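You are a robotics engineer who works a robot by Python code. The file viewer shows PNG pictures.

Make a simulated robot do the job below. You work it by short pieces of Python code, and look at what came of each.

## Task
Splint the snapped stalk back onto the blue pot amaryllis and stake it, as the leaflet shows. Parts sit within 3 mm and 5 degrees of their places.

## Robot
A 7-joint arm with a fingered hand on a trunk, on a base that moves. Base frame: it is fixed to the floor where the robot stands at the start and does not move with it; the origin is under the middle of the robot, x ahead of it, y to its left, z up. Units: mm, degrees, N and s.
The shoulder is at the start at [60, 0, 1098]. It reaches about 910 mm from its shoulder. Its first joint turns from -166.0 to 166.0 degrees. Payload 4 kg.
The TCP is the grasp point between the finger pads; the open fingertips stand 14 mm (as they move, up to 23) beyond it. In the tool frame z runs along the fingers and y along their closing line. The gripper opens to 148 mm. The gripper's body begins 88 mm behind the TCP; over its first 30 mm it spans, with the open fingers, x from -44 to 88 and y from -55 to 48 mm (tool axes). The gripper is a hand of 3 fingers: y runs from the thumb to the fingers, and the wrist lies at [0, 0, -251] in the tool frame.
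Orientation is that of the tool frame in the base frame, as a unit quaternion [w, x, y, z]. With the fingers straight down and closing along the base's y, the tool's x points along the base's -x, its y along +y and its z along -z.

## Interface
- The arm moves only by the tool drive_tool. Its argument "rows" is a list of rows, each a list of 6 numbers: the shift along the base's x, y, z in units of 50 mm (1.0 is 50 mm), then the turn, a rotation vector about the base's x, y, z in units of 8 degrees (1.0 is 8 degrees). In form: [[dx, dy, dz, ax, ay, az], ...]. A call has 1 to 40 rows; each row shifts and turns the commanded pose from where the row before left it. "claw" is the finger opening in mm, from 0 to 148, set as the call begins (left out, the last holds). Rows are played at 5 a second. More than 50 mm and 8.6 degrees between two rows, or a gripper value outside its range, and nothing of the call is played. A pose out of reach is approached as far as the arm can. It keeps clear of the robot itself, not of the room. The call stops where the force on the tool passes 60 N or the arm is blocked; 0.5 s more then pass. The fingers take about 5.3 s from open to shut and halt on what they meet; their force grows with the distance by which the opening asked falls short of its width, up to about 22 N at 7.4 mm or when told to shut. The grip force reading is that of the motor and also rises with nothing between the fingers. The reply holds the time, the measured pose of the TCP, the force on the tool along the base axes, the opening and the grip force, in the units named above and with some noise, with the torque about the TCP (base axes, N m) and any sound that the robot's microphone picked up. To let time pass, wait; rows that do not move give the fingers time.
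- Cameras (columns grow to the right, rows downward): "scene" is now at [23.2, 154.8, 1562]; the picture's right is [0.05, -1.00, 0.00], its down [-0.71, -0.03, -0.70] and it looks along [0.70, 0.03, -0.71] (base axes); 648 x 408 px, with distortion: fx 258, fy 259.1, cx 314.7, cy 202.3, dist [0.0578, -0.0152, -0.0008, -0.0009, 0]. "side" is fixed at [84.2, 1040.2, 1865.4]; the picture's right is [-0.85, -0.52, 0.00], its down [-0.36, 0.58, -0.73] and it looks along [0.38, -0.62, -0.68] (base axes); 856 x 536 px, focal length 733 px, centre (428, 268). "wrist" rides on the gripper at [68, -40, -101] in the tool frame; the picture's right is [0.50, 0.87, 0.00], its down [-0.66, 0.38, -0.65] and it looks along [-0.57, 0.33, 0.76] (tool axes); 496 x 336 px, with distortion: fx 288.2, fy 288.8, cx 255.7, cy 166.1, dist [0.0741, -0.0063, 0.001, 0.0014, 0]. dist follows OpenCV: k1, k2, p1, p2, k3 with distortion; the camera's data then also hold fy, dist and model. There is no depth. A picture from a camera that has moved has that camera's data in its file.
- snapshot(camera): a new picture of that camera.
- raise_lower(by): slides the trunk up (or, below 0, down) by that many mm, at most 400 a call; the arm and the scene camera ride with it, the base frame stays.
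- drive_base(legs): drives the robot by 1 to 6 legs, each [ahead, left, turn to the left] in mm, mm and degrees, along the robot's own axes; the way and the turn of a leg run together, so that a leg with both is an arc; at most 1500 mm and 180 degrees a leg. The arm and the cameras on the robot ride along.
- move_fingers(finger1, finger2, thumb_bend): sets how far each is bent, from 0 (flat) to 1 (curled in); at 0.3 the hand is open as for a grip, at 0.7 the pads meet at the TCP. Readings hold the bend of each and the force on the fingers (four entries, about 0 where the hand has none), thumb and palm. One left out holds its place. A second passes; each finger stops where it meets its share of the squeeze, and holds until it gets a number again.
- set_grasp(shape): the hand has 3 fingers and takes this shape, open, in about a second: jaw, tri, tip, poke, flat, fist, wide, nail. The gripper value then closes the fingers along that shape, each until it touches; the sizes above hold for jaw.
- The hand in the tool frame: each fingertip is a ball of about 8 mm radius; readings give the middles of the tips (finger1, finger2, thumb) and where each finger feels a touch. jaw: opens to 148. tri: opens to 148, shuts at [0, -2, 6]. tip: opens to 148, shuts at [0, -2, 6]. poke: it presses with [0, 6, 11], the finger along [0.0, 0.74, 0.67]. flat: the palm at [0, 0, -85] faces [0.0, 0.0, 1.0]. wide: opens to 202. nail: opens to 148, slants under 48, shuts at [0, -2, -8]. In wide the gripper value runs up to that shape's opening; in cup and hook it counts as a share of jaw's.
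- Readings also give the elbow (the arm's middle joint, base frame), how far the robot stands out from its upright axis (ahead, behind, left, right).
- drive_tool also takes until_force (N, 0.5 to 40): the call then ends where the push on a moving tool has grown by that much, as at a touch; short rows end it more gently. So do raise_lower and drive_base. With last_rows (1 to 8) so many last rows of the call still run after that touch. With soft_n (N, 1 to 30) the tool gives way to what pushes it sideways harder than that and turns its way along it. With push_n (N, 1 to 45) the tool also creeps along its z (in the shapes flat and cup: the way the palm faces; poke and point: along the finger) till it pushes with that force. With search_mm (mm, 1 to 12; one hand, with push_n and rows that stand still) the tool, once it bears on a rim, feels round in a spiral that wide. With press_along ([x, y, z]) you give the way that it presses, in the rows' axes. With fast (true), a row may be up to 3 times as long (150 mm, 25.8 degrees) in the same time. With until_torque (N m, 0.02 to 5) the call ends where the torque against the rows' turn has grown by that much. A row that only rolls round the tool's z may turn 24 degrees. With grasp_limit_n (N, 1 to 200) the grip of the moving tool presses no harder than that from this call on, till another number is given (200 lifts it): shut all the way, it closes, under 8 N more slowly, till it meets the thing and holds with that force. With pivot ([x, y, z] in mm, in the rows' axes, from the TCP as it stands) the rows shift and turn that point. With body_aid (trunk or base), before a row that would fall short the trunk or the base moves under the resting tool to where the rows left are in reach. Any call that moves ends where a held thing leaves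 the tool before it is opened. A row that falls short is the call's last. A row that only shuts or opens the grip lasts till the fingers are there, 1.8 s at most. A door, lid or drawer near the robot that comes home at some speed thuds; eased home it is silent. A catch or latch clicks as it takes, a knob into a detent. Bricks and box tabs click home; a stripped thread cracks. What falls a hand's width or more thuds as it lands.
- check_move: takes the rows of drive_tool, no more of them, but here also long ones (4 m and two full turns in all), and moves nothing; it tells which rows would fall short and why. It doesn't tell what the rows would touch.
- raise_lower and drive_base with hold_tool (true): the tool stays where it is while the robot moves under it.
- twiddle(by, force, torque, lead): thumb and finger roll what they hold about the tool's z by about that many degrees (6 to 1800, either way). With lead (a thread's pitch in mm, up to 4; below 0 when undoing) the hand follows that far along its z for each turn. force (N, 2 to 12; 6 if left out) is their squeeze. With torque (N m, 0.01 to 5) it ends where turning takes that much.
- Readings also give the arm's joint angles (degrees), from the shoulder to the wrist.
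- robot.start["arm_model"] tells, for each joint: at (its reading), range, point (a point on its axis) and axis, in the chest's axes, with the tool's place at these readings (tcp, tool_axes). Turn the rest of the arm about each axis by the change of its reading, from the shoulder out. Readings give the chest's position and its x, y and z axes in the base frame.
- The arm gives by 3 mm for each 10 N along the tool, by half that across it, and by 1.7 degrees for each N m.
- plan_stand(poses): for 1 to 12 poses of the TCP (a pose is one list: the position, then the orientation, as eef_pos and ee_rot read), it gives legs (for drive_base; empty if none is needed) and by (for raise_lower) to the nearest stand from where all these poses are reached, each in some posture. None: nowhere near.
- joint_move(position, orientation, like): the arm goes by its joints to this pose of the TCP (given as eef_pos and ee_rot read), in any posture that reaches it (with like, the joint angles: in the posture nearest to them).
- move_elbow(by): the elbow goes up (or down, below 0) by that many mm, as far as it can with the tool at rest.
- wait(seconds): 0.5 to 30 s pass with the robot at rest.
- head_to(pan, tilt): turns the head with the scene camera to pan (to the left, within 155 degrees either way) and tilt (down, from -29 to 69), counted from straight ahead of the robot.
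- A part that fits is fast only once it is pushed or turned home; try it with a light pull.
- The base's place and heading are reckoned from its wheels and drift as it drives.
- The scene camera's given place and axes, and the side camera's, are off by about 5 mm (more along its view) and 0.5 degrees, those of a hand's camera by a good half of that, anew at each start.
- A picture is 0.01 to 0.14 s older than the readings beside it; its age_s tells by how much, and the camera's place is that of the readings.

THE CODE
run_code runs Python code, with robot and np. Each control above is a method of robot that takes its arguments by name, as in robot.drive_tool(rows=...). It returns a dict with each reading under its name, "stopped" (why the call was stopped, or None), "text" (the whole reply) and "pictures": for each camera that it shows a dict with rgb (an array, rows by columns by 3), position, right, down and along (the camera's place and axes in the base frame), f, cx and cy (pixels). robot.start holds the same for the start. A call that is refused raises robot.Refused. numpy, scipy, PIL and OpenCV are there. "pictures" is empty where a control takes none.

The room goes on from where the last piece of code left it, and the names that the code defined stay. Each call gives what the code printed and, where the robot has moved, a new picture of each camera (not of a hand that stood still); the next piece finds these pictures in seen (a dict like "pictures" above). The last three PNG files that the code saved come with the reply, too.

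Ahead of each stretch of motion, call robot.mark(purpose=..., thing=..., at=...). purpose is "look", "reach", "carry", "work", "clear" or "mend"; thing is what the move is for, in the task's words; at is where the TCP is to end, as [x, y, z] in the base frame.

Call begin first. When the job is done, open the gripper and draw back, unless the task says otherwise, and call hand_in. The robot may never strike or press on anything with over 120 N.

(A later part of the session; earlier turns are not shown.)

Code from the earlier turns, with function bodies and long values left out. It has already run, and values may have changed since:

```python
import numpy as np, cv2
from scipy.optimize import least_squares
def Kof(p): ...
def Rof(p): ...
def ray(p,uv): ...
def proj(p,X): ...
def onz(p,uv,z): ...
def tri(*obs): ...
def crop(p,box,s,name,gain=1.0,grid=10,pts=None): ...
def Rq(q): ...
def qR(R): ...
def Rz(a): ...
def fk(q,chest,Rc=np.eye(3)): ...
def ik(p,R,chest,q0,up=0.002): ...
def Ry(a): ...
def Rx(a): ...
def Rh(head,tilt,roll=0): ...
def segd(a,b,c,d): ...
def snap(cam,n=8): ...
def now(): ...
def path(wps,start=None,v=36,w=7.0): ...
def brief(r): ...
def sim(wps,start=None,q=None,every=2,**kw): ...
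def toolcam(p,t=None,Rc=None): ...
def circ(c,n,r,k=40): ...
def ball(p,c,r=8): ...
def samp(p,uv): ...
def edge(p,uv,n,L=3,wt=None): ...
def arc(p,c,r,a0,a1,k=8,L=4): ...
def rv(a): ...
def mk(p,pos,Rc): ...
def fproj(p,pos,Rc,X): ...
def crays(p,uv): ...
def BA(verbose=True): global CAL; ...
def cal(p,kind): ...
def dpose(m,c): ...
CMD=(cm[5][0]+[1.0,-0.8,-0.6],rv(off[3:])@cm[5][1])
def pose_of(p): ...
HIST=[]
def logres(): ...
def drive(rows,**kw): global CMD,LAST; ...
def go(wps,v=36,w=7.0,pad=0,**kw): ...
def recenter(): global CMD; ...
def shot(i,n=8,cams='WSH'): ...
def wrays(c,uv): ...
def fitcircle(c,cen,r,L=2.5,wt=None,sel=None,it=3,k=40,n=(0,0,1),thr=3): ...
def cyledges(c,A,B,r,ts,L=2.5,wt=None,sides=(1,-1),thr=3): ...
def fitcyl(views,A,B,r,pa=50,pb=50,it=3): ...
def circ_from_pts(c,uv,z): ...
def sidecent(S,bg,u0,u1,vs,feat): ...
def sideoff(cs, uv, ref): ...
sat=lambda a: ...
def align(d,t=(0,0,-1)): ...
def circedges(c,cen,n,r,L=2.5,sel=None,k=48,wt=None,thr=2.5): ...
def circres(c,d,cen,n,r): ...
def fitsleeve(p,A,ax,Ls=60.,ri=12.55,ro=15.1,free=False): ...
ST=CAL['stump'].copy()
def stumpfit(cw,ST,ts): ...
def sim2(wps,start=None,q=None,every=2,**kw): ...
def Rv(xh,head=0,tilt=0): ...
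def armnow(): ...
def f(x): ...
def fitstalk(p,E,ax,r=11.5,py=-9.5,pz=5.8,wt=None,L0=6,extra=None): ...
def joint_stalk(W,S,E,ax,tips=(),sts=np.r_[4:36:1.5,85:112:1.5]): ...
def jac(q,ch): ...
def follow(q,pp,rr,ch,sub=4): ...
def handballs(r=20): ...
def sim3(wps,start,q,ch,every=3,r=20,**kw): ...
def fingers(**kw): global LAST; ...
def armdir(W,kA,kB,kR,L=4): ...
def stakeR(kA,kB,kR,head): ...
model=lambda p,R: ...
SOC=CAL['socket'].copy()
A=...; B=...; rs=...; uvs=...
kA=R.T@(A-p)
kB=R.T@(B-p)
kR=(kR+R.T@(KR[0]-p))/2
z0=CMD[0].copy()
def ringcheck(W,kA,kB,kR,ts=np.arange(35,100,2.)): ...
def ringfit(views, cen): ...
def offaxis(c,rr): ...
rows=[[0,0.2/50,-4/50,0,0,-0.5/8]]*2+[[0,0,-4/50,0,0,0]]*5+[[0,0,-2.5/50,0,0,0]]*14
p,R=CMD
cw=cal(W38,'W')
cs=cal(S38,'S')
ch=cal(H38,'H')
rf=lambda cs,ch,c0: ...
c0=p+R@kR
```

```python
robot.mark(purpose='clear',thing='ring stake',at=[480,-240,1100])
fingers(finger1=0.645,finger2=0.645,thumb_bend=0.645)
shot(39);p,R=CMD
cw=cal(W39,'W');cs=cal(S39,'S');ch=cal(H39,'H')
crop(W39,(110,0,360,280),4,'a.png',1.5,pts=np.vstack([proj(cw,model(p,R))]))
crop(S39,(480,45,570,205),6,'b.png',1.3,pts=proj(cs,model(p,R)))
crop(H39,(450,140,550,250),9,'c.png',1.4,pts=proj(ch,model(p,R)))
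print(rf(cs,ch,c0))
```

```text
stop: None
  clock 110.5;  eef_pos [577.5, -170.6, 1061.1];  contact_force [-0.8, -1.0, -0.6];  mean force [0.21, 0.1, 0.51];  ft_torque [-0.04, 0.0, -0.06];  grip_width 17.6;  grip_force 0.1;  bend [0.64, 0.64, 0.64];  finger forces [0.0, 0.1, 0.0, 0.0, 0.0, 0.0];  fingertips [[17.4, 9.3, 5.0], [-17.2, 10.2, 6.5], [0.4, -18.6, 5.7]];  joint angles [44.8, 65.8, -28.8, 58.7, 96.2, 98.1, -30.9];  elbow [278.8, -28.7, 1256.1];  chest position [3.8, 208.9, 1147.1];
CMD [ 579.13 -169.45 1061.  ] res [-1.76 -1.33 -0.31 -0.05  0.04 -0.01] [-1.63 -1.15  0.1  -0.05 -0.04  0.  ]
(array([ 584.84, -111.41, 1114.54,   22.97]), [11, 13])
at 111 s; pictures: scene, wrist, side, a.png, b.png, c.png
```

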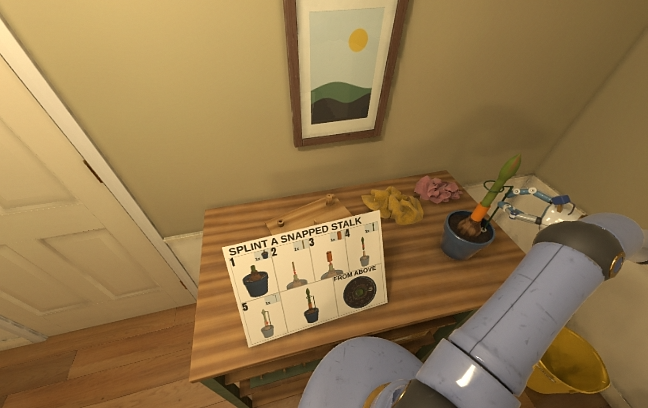

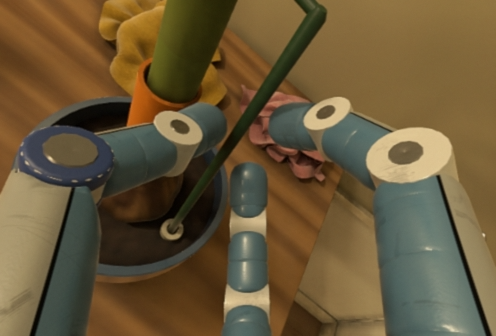

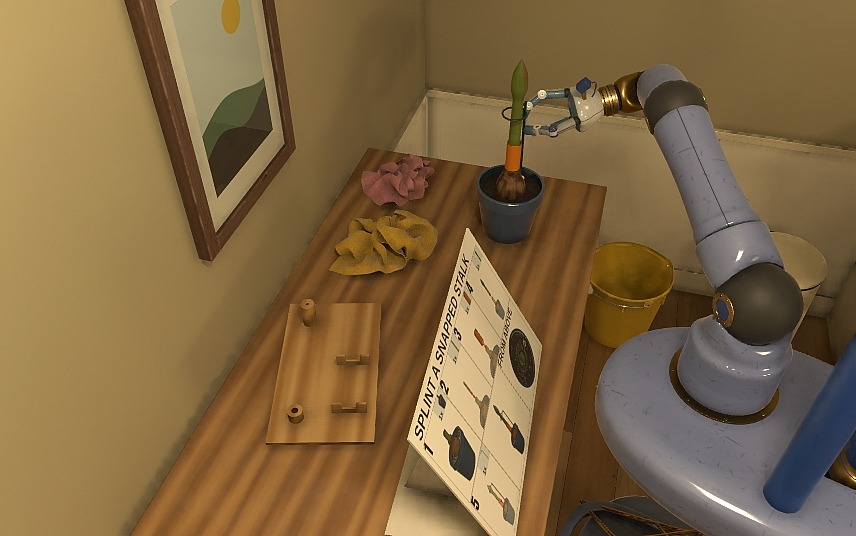

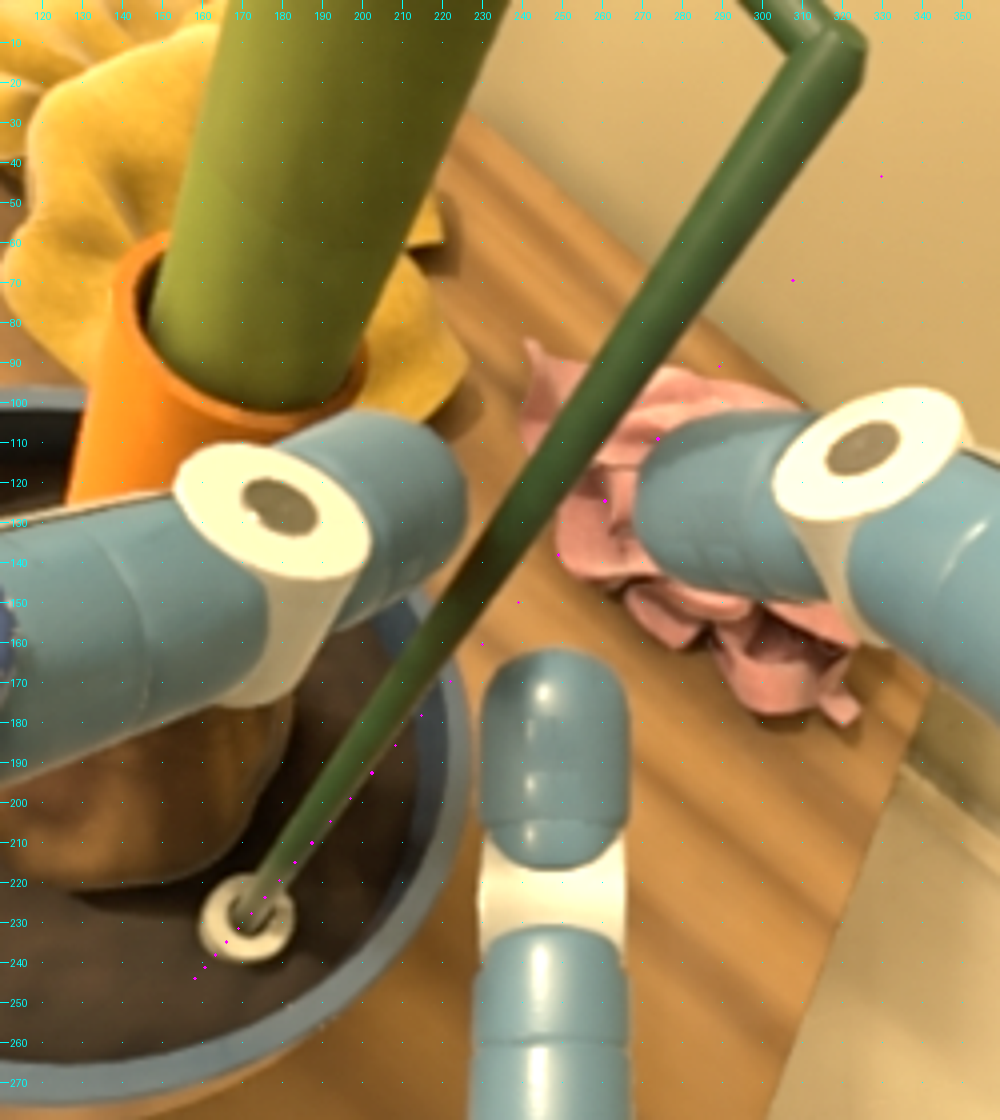

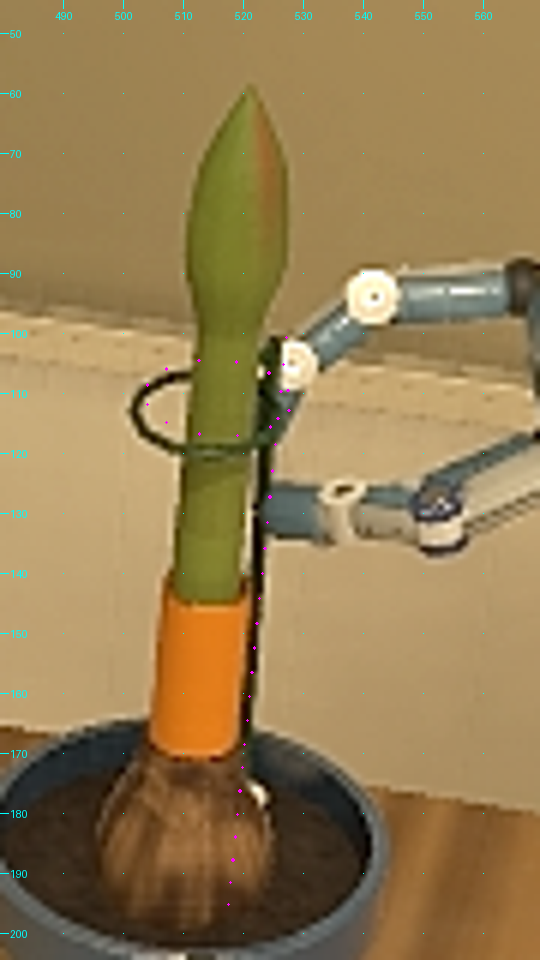

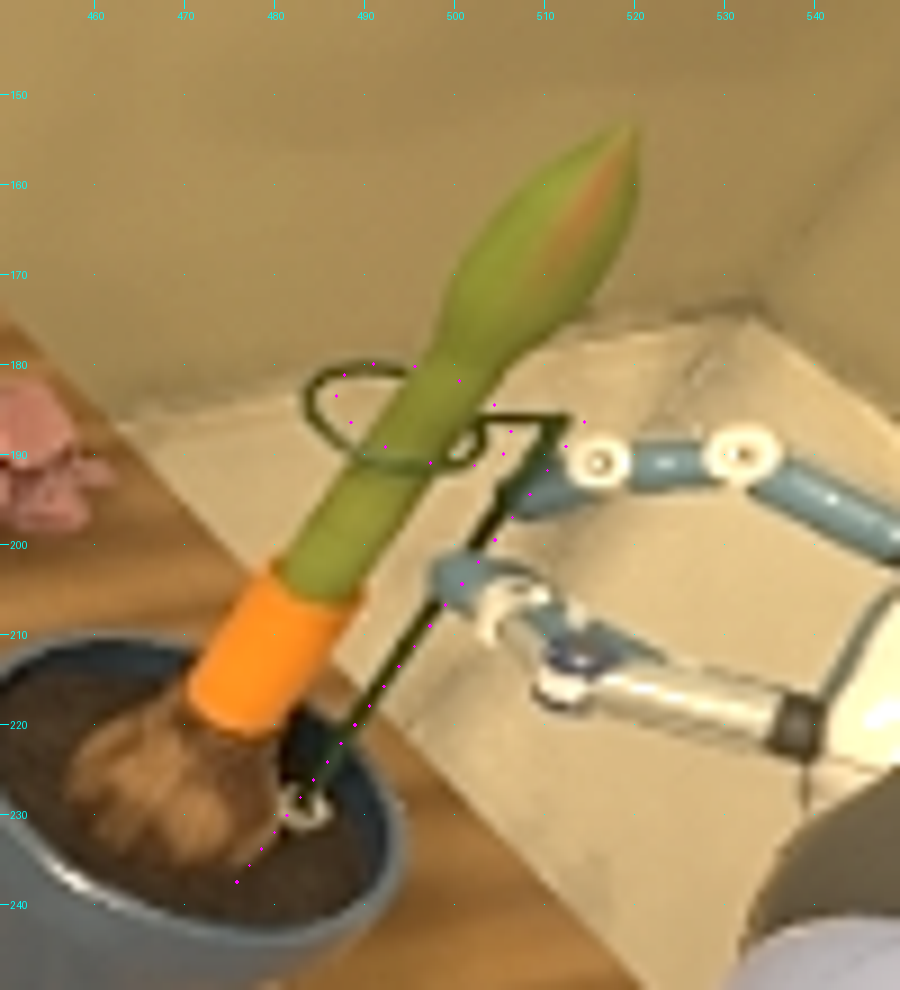

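```python
def wirefit(W,S,H,A,B,L=4,wts=np.r_[8:36:3.,80:172:3.]):
    cw=cal(W,'W');cs=cal(S,'S');ch=cal(H,'H')
    A,B,rs,uvs=fitcyl([dict(c=cw,ts=wts,L=L),dict(c=cs,ts=np.arange(80,105,2.),L=1.6),dict(c=ch,ts=np.arange(85,135,3.),L=1.6)],A,B,2.6)
    so=fitcircle(cw,SOC,8.3,L=2.5,sel=lambda u:np.linalg.norm(u-proj(cw,SOC+[0,0,28])[0])>7)
    at=lambda z:A+(B-A)*(z-A[2])/(B[2]-A[2])
    print('top',A,'lean',np.degrees((A-B)[:2]/(A-B)[2]),'r',rs,'socket',so[0],so[1],'at mouth',at(SOC[2])-so[0],'foot',at(880)-so[0]);return A,B,uvs,so
Kt=tri((cw,(316.5,15.5)),(cs,(525.5,101.5)),(ch,(511.5,186.3)));print(Kt)
A,B,uvs,so=wirefit(W39,S39,H39,Kt[0],SOC+[0,-.7,-49],wts=np.arange(8,172,3.))
wirefit(W38,S38,H38,W38['pose'][0]+W38['pose'][1]@kA,SOC+[0,0,-49])
crop(W39,(150,200,205,250),18,'a.png',1.5,pts=np.vstack([uvs[0],so[3]]))
c=cal(W34,'W');print('holder hole',fitcircle(c,onz(c,(142.7,263),878),3.4,L=1.5)[:2])
c=cal(W35,'W');print('socket bore',fitcircle(c,onz(c,(141.5,261.5),927),3.3,L=1.5,wt=(1,1,1))[:2])
```

```text
(array([ 583.54, -156.64, 1116.16]), [array([-1.6,  1.1]), array([0.1, 0.3]), array([ 0.2, -0.4])])
top [ 589.43 -154.83 1116.06] lean [3.82 3.43] r [2.81 2.03 2.54] socket [ 583.63 -164.25  929.27] 8.34203430105541 at mouth [-6.66 -1.75 -0.  ] foot [ -9.95  -4.7  -49.27]
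top [ 589.06 -163.38 1114.44] lean [3.81 0.76] r [2.92 2.2  2.3 ] socket [ 582.52 -164.46  929.27] 8.277733474442584 at mouth [-5.75 -1.37 -0.  ] foot [ -9.03  -2.02 -49.27]
holder hole (array([776.11, 335.47, 878.  ]), np.float64(2.825835368883849))
socket bore (array([ 582.34, -165.39,  927.  ]), np.float64(3.6764007041497515))
at 111 s; pictures: a.png
```

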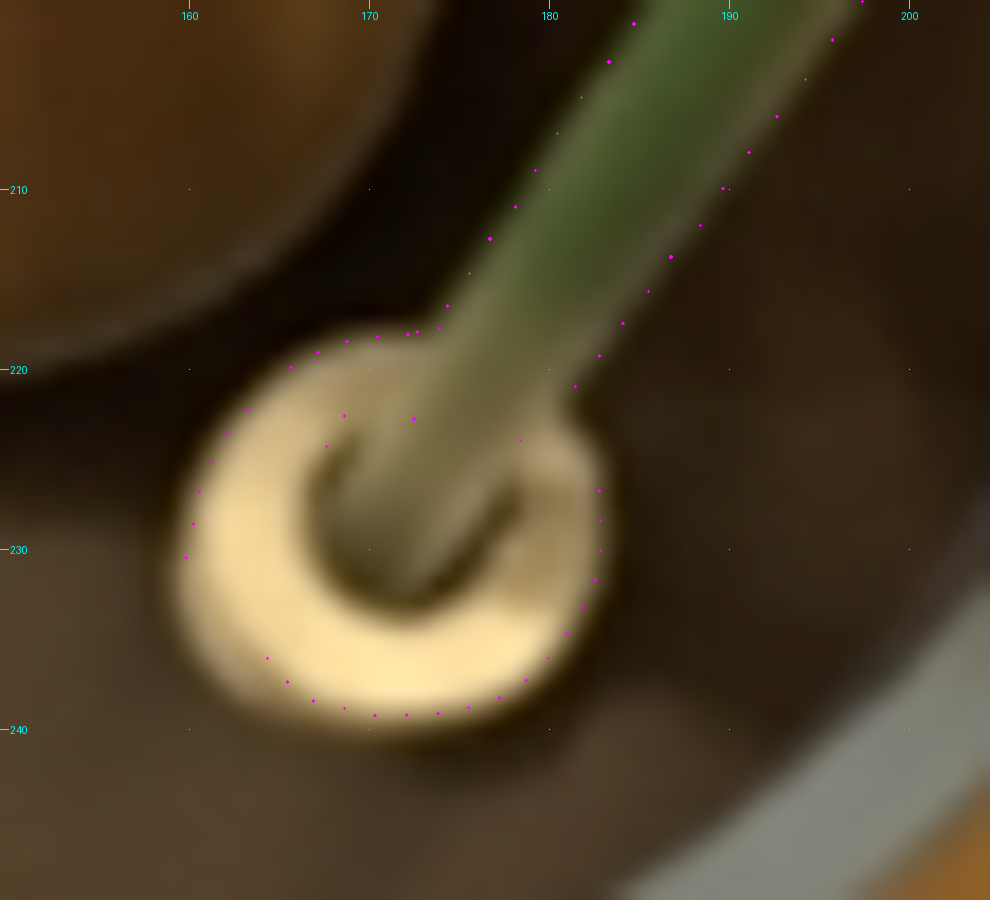

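```python
CMD=(CMD[0]+[-1.2,-0.8,0],CMD[1]);HIST.clear();W39['pose']=CMD
def wire2(W,top_uv,ztop=1115.0):
    # wire through the socket's mouth, from the wrist picture; top corner at its known height
    cw=cal(W,'W');so=fitcircle(cw,SOC,8.3,L=2.5,sel=lambda u:np.linalg.norm(u-proj(cw,SOC+[0,0,28])[0])>7)[0];return cw,so
cw=cal(W39,'W');cs=cal(S39,'S');ch=cal(H39,'H')
def wirefit(W,top,show=None):
    cw,so=wire2(W,None)
    A,B,rs,uvs=fitcyl([dict(c=cw,ts=np.r_[8:36:2.,80:165:3.],L=6)],top,so,2.55,pa=.5,pb=.5,it=4)
    p,R=W['pose'];a=R.T@(A-p);b=R.T@(B-p);g=a+(b-a)*a[0]/(a[0]-b[0])
    print('top',A,'mouth-socket',B-so,'socket',so,'lean',np.degrees((A-B)[:2]/(A-B)[2]),'r',rs,'tool',g,len(uvs[0]));return A,B,g
top=tri((cs,(525.5,101.5)),(ch,(511.5,186.3)),(cw,(316.5,15.5)))[0];print(top)
A,B,g=wirefit(W39,np.array([582.9,-158.3,1115.5]))
d=CMD[1]@(g-[0,-4.1,6]);d[2]=0;print(d)
robot.mark(purpose='mend',thing='ring stake',at=(CMD[0]+d).tolist())
if np.linalg.norm(d)<7:
    drive([[*(d/50),0,0,0]])
    fingers(finger1=0.675,finger2=0.675,thumb_bend=0.65)
    shot(40,cams='W');A,B,g=wirefit(W40,A)
    if abs(g[2]-6)<1.3:
        fingers(thumb_bend=0.70)
shot(41);p,R=CMD
cw=cal(W41,'W');cs=cal(S41,'S');ch=cal(H41,'H')
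crop(W41,(110,0,360,280),4,'a.png',1.5,pts=np.vstack([proj(cw,model(p,R))]))
crop(S41,(480,45,570,205),6,'b.png',1.3,pts=proj(cs,model(p,R)))
crop(H41,(450,140,550,250),9,'c.png',1.4,pts=proj(ch,model(p,R)))
```

```text
[ 583.76 -157.02 1115.76]
top [ 583.63 -157.29 1115.46] mouth-socket [-7.9  -2.25  0.1 ] socket [ 582.45 -165.05  929.27] lean [2.8  3.08] r [2.78] tool [ 0.   -6.26  8.52] 82
[0.69 3.18 0.  ]
stop: None
  clock 111.1;  eef_pos [578.6, -167.6, 1060.6];  contact_force [-0.7, 0.3, 0.6];  ft_torque [-0.03, 0.02, 0.01];  grip_width 17.7;  grip_force 0.0;  bend [0.64, 0.64, 0.64];  finger forces [0.1, 0.0, 0.0, 0.0, 0.0, 0.1];  fingertips [[17.4, 9.3, 5.0], [-17.2, 10.2, 6.5], [0.4, -18.6, 5.7]];  joint angles [44.4, 65.4, -28.8, 59.6, 96.2, 97.9, -31.4];  elbow [281.7, -29.7, 1258.8];  joints allow a turn about the tool's z of [200.0, -140.0];  chest position [3.8, 209.0, 1147.1];
CMD [ 578.62 -167.07 1061.  ] res [ 1.01 -0.22 -0.67  0.   -0.12 -0.01] [-0.02 -0.53 -0.4  -0.2  -0.09  0.02]
stop: None
  clock 111.9;  eef_pos [578.5, -168.0, 1060.5];  contact_force [0.4, -0.9, 0.3];  mean force [-0.46, -0.18, 0.1];  ft_torque [0.0, -0.04, 0.0];  grip_width 12.1;  grip_force 0.0;  bend [0.67, 0.67, 0.65];  finger forces [0.0, 0.0, 0.0, 0.0, 0.0, 0.0];  fingertips [[12.1, 6.7, 5.6], [-12.0, 6.3, 5.9], [0.4, -16.6, 6.0]];  joint angles [44.4, 65.4, -28.8, 59.6, 96.1, 97.9, -31.3];  elbow [280.0, -32.1, 1259.8];  chest position [3.8, 208.9, 1147.1];
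CMD [ 578.62 -167.07 1061.  ] res [ 0.86 -0.69 -0.81  0.03 -0.09 -0.01] [-0.12 -0.93 -0.5  -0.05 -0.04  0.  ]
top [ 584.27 -156.74 1115.43] mouth-socket [-6.47 -1.57  0.11] socket [ 582.16 -164.76  929.27] lean [2.64 2.95] r [2.8] tool [ 0.   -4.19  7.11] 83
stop: None
  clock 113.2;  eef_pos [578.4, -167.9, 1060.5];  contact_force [-0.4, 0.0, -0.4];  mean force [0.3, -0.09, 0.1];  ft_torque [0.04, 0.03, -0.01];  grip_width 4.7;  grip_force 5.4;  bend [0.65, 0.66, 0.7];  finger forces [4.1, 1.3, 0.0, 0.0, 5.1, 0.0];  fingertips [[11.9, 8.7, 7.5], [-12.5, 7.8, 7.5], [0.7, -6.3, 5.2]];  touch [[11.2, 2.8, 7.4], [-12.1, 3.4, 12.8], [1.5, -1.8, 8.6]];  joint angles [44.4, 65.4, -28.8, 59.6, 96.1, 97.9, -31.3];  elbow [280.0, -32.1, 1259.8];  chest position [3.8, 208.9, 1147.1];
CMD [ 578.62 -167.07 1061.  ] res [ 0.82 -0.53 -0.83  0.06 -0.07 -0.01] [-0.22 -0.83 -0.5   0.02 -0.02 -0.09]
at 114 s; pictures: scene, wrist, side, a.png, b.png, c.png
```

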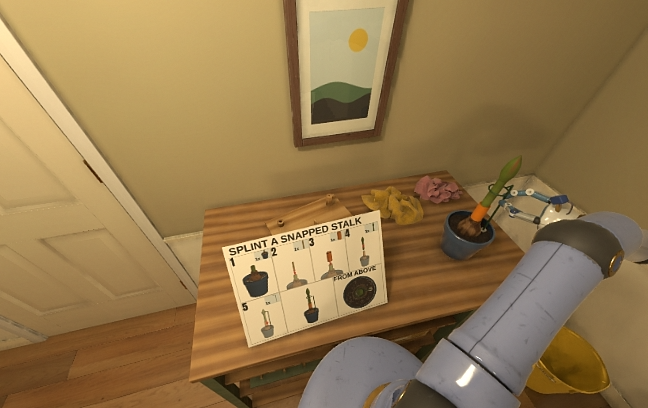

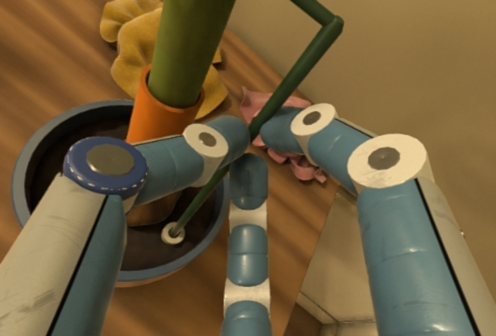

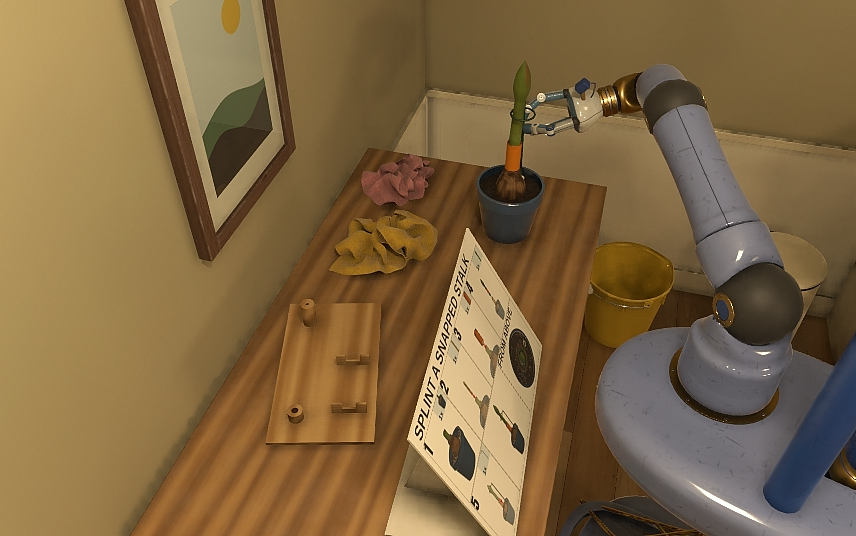

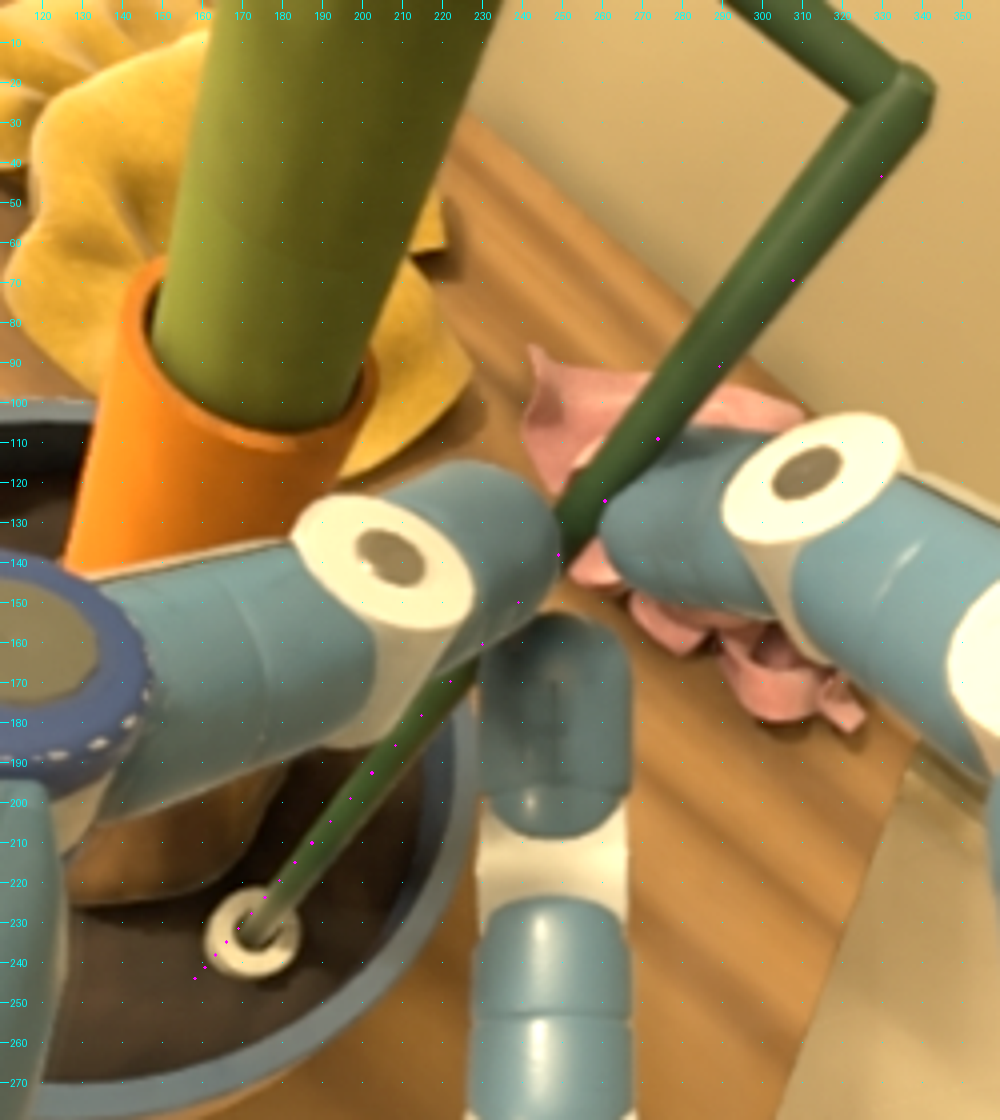

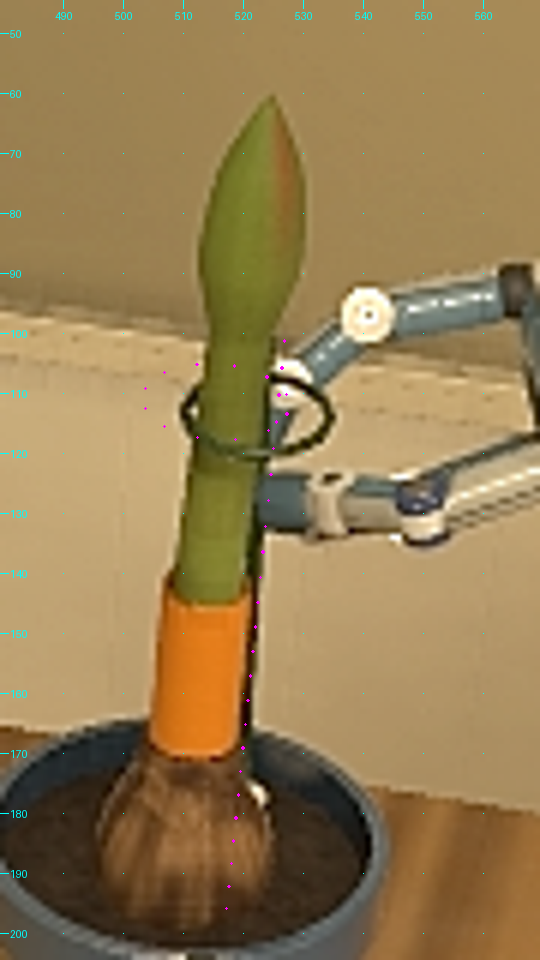

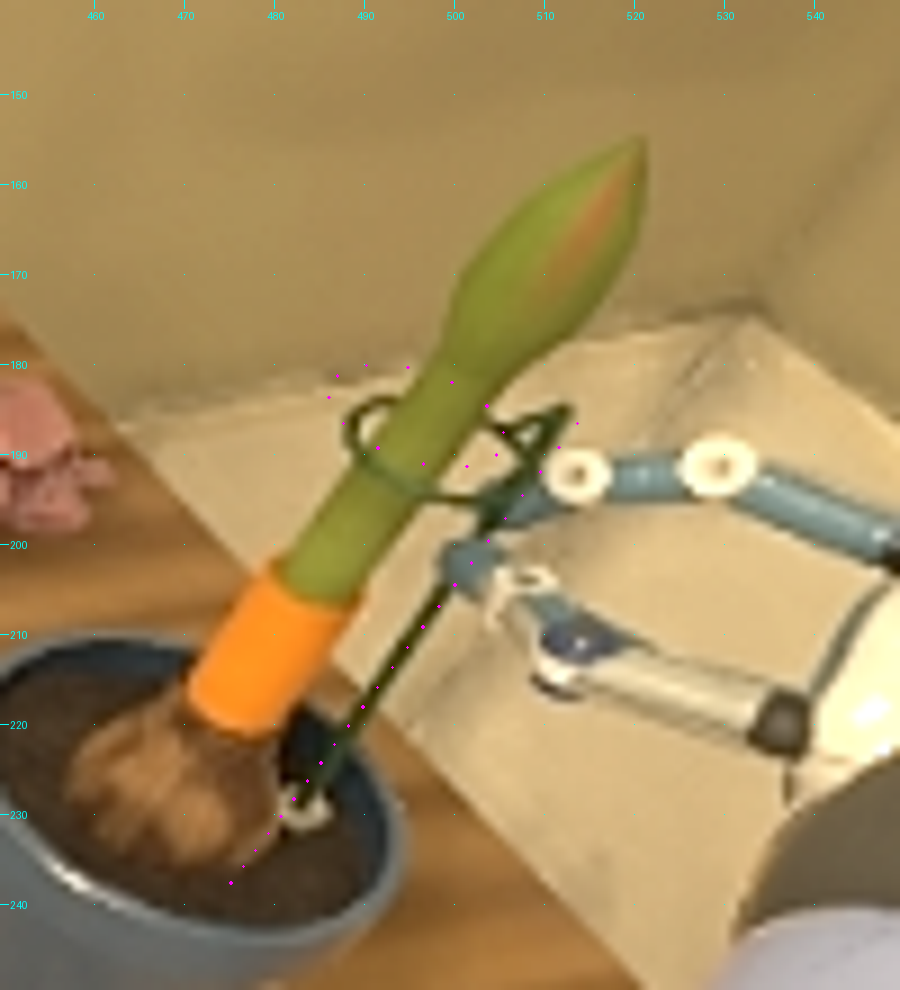

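```python
def centre_pts(c,A,B,r,ts,L):
    o=[]
    for t in ts:
        e=cyledges(c,A,B,r,[t],L)
        if len(e)==2:o.append(e.mean(0))
    return np.array(o).reshape(-1,2)
def wirefit(W,A,others=(),ztop=None,corner=None):
    cw,so=wire2(W,None);A=np.array(A,float);B=so.copy()
    for L in (7,4,2.5,2):
        u=centre_pts(cw,A,B,2.6,np.r_[8:36:2.,80:165:3.],L);d=wrays(cw,u)
        def f(x):
            a=x[:3];b=np.r_[x[3:5],so[2]];m=np.cross(d,b-a);m/=np.linalg.norm(m,axis=1)[:,None]
            res=[m@(a-cw['position'])/.3,(x[3:5]-so[:2])/.6,[(a[2]-ztop)/.4]]
            if corner is not None: res.append((proj(cw,a)[0]-corner)/1.)
            for c,uv in others: res.append((proj(c,a)[0]-uv)/.4)
            return np.concatenate(res)
        s=least_squares(f,np.r_[A,B[:2]],loss='soft_l1');A=s.x[:3];B=np.r_[s.x[3:5],so[2]]
    p,R=W['pose'];a=R.T@(A-p);b=R.T@(B-p);g=a+(b-a)*a[0]/(a[0]-b[0])
    print('top',A,'top-socket',A-so,'mouth-socket',(B-so)[:2],'socket',so,'tool',g,len(u),s.fun[len(u):].round(1));return A,B,g,so
def corner(W,guess,armdir_px):
    # crossing of the wire's and the arm's centre lines in the wrist picture
    c=cal(W,'T');g=np.array(guess,float);lines=[]
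    for dv,ss,hw in [(np.array([250,135.])-g,np.arange(22,85,3.),7.5),(np.array(armdir_px,float),np.arange(16,60,2.),6.5)]:
        dv=dv/np.linalg.norm(dv);o=g.copy()
        for L in (6,3,2):
            n=np.array([-dv[1],dv[0]]);P=[]
            for s_ in ss:
                q=o+dv*s_
                if q[1]<hw*abs(n[1])+3:continue
                e1,g1=edge(c,q+n*hw,n,L);e2,g2=edge(c,q-n*hw,-n,L)
                if g1>3 and g2>3:P.append((e1+e2)/2)
            P=np.array(P);m=P.mean(0);v=np.linalg.svd(P-m)[2][0];dv=v*np.sign(v@dv);o=m+dv*((g-m)@dv)
        lines.append((o,dv,P))
    t=np.linalg.solve(np.c_[lines[0][1],-lines[1][1]],lines[1][0]-lines[0][0]);return lines[0][0]+t[0]*lines[0][1],lines[1][2]
def armhead(W,A,B,P):
    c=cal(W,'W');up=(A-B)/np.linalg.norm(A-B);d=wrays(c,P);X=c['position']+d*(((A-c['position'])@up)/(d@up))[:,None];v=np.linalg.svd(X-X.mean(0))[2][0];v*=np.sign(v@(X.mean(0)-A));return np.degrees(np.arctan2(v[1],v[0]))
W38['pose']=(W39['pose'][0],W38['pose'][1])
for W,g_,ad in [(W38,(333,39),(-.67,-.74)),(W41,(334,25),(-.83,-.56))]:
    k,P=corner(W,g_,ad);cw=cal(W,'W');print(k,onz(cw,k,1115.8))
    A,B,g,so=wirefit(W,onz(cw,k,1115.8),ztop=1115.8,corner=k);print('arm heading',armhead(W,A,B,P))
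    print('scene',proj(ch,A),'side',proj(cs,A))
wirefit(W39,[583,-158,1115.8],ztop=1115.8,corner=(316.5,14))
print('ring',ringfit([(cs,lambda u:u[0]>527 and u[1]>112 or u[0]<512),(ch,lambda u:u[0]<491)],np.array([569,-114,1114.5])))
print('bud',tri((cs,(524.8,59.7)),(ch,(521,154))))
```

```text
[333.45  39.21] [ 582.83 -165.47 1115.8 ]
top [ 582.78 -165.43 1115.81] top-socket [  1.45  -0.17 186.54] mouth-socket [-0.01  0.01] socket [ 581.33 -165.26  929.27] tool [ 0.   -1.33  6.7 ] 38 [-0.   0.   0.  -0.2 -0.1]
arm heading 88.60730066509197
scene [[515.18 186.28]] side [[527.85 100.09]]
[334.46  25.19] [ 589.53 -158.36 1115.8 ]
top [ 589.5  -158.35 1115.81] top-socket [  7.26   6.53 186.54] mouth-socket [-0.02  0.05] socket [ 582.23 -164.88  929.27] tool [ 0.   -0.32 11.37] 42 [-0.   0.1  0.  -0.1 -0. ]
arm heading 112.41737447907329
scene [[511.23 184.59]] side [[523.21 100.77]]
top [ 585.01 -156.74 1115.81] top-socket [  2.56   8.32 186.55] mouth-socket [-0.16  0.5 ] socket [ 582.45 -165.05  929.27] tool [ 0.   -5.26 12.03] 42 [-0.3  0.8  0.   0.8  0.5]
ring (array([ 570.29, -115.79, 1114.55,   22.49]), [20, 14])
bud (array([ 576.94, -117.2 , 1225.25]), [array([-0. , -0.1]), array([-0.,  0.])])
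at 114 s; pictures: none, as the robot has not moved
```

```python
fingers(thumb_bend=0.65)
recenter();shot(42);p,R=CMD
cw=cal(W42,'W');cs=cal(S42,'S');ch=cal(H42,'H');axp=[ST+[0,0,z] for z in range(-30,220,10)]
crop(W42,(110,0,360,280),4,'a.png',1.5)
crop(S42,(480,45,570,205),6,'b.png',1.3,pts=proj(cs,axp))
crop(H42,(450,140,550,250),9,'c.png',1.4,pts=proj(ch,axp))
```

```text
stop: None
  clock 114.6;  eef_pos [578.5, -167.9, 1060.5];  contact_force [0.3, -0.5, -0.3];  mean force [-0.18, -0.06, -0.24];  ft_torque [0.02, -0.02, 0.0];  grip_width 10.6;  grip_force 0.1;  bend [0.67, 0.67, 0.65];  finger forces [0.1, 0.0, 0.0, 0.1, 0.1, 0.0];  fingertips [[12.0, 6.4, 6.2], [-12.3, 7.2, 6.3], [0.2, -16.6, 5.3]];  joint angles [44.4, 65.4, -28.8, 59.6, 96.1, 97.9, -31.3];  elbow [280.0, -32.1, 1259.8];  chest position [3.8, 208.9, 1147.1];
CMD [ 578.62 -167.07 1061.  ] res [ 0.86 -0.69 -0.81  0.02 -0.09 -0.01] [-0.12 -0.83 -0.5  -0.05 -0.04  0.  ]
recentered by [ 0.38 -0.66 -0.63 -0.02 -0.07 -0.01] 8
at 115 s; pictures: scene, wrist, side, a.png, b.png, c.png
```

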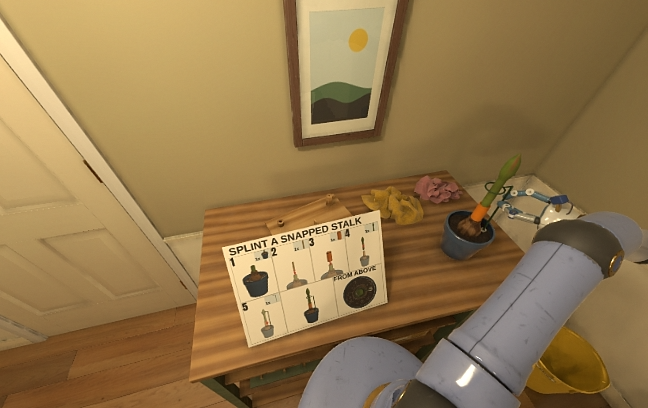

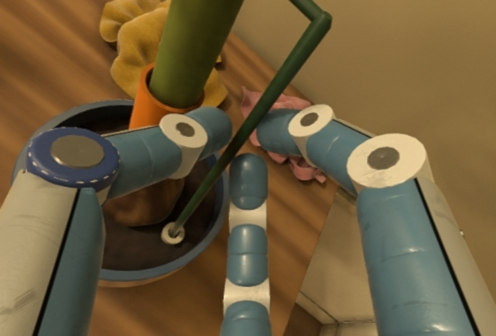

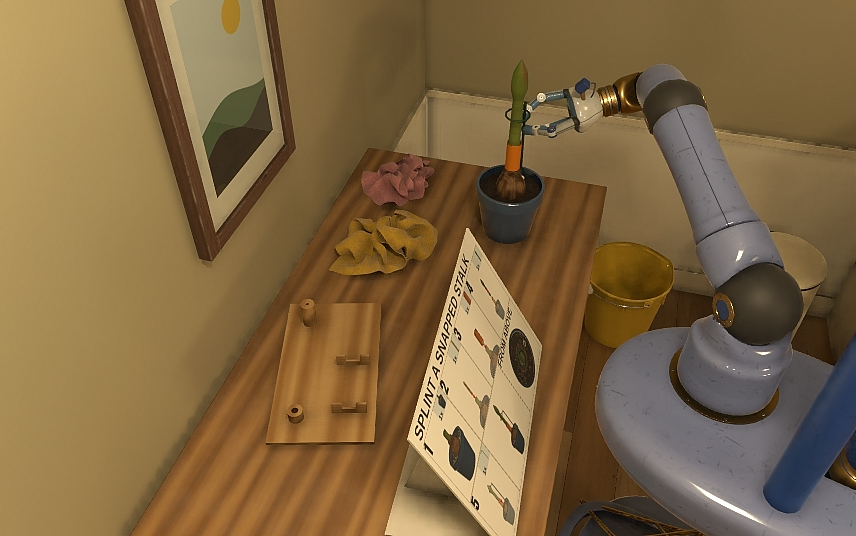

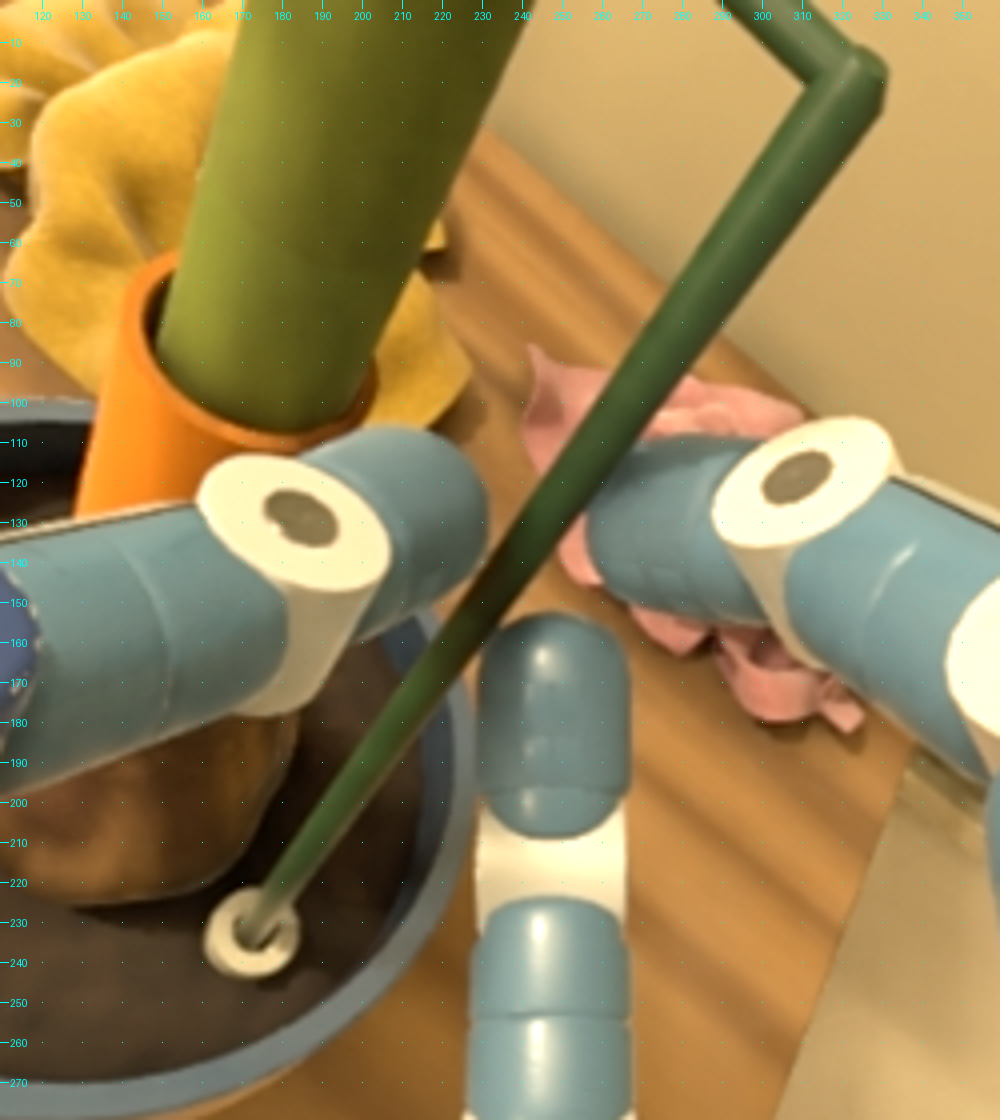

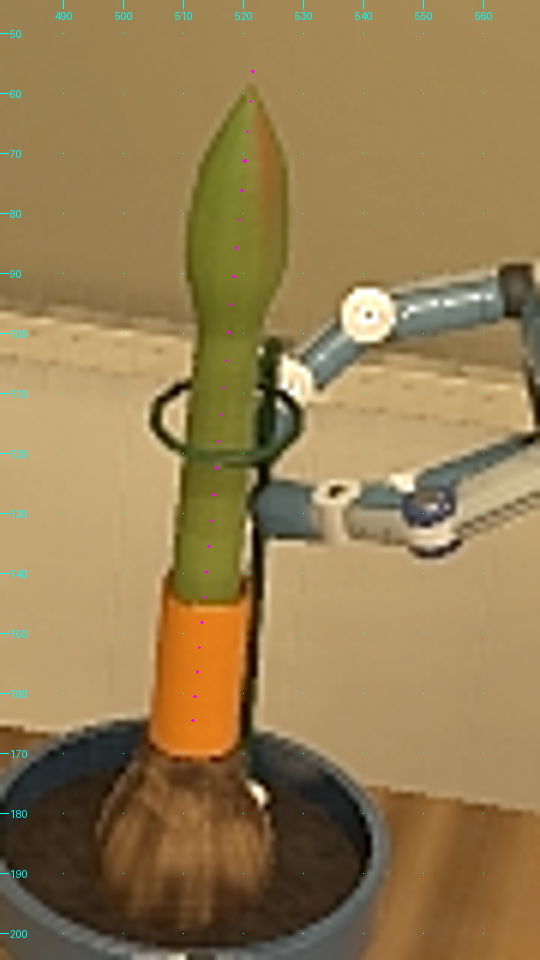

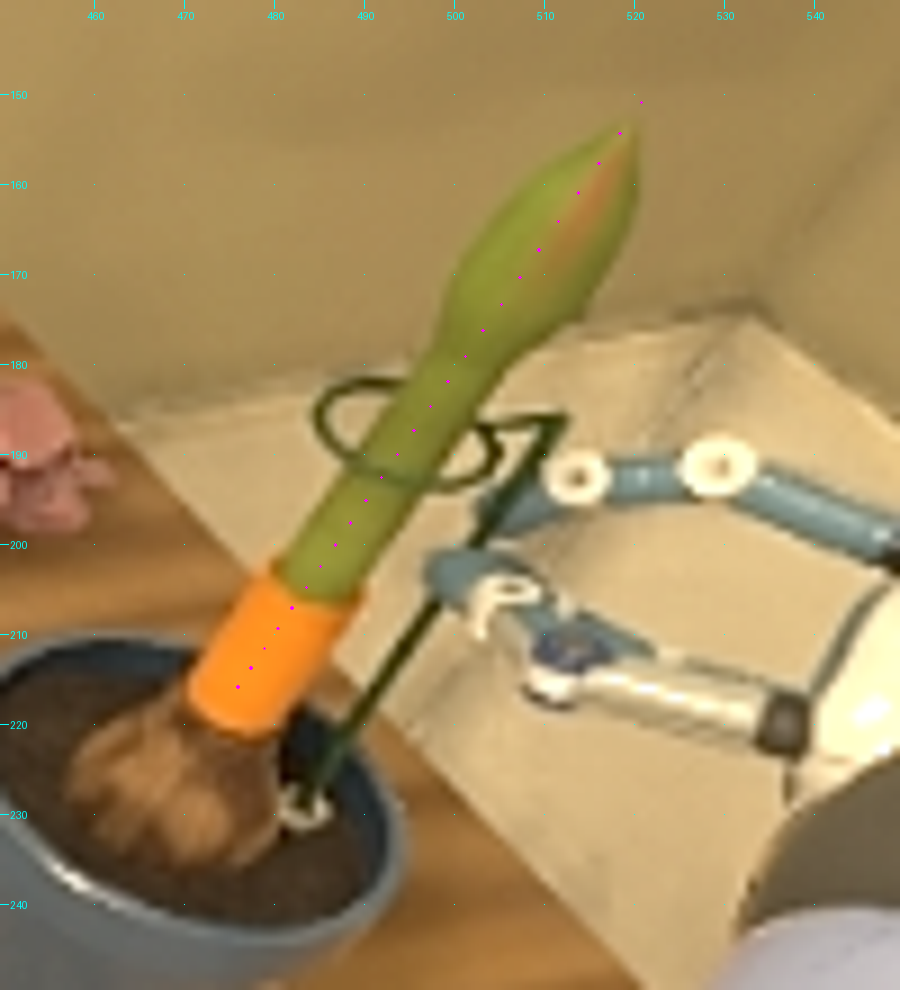

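```python
import inspect
print(CMD)
crop(W42,(110,0,400,280),4,'a.png'); crop(S42,(480,45,570,205),6,'b.png'); crop(H42,(450,140,550,250),9,'c.png')
```

```text
(array([ 579.  , -167.73, 1060.37]), array([[ 0.25,  0.58,  0.77],
       [ 0.14, -0.81,  0.57],
       [ 0.96, -0.03, -0.28]]))
at 115 s; pictures: a.png, b.png, c.png
```

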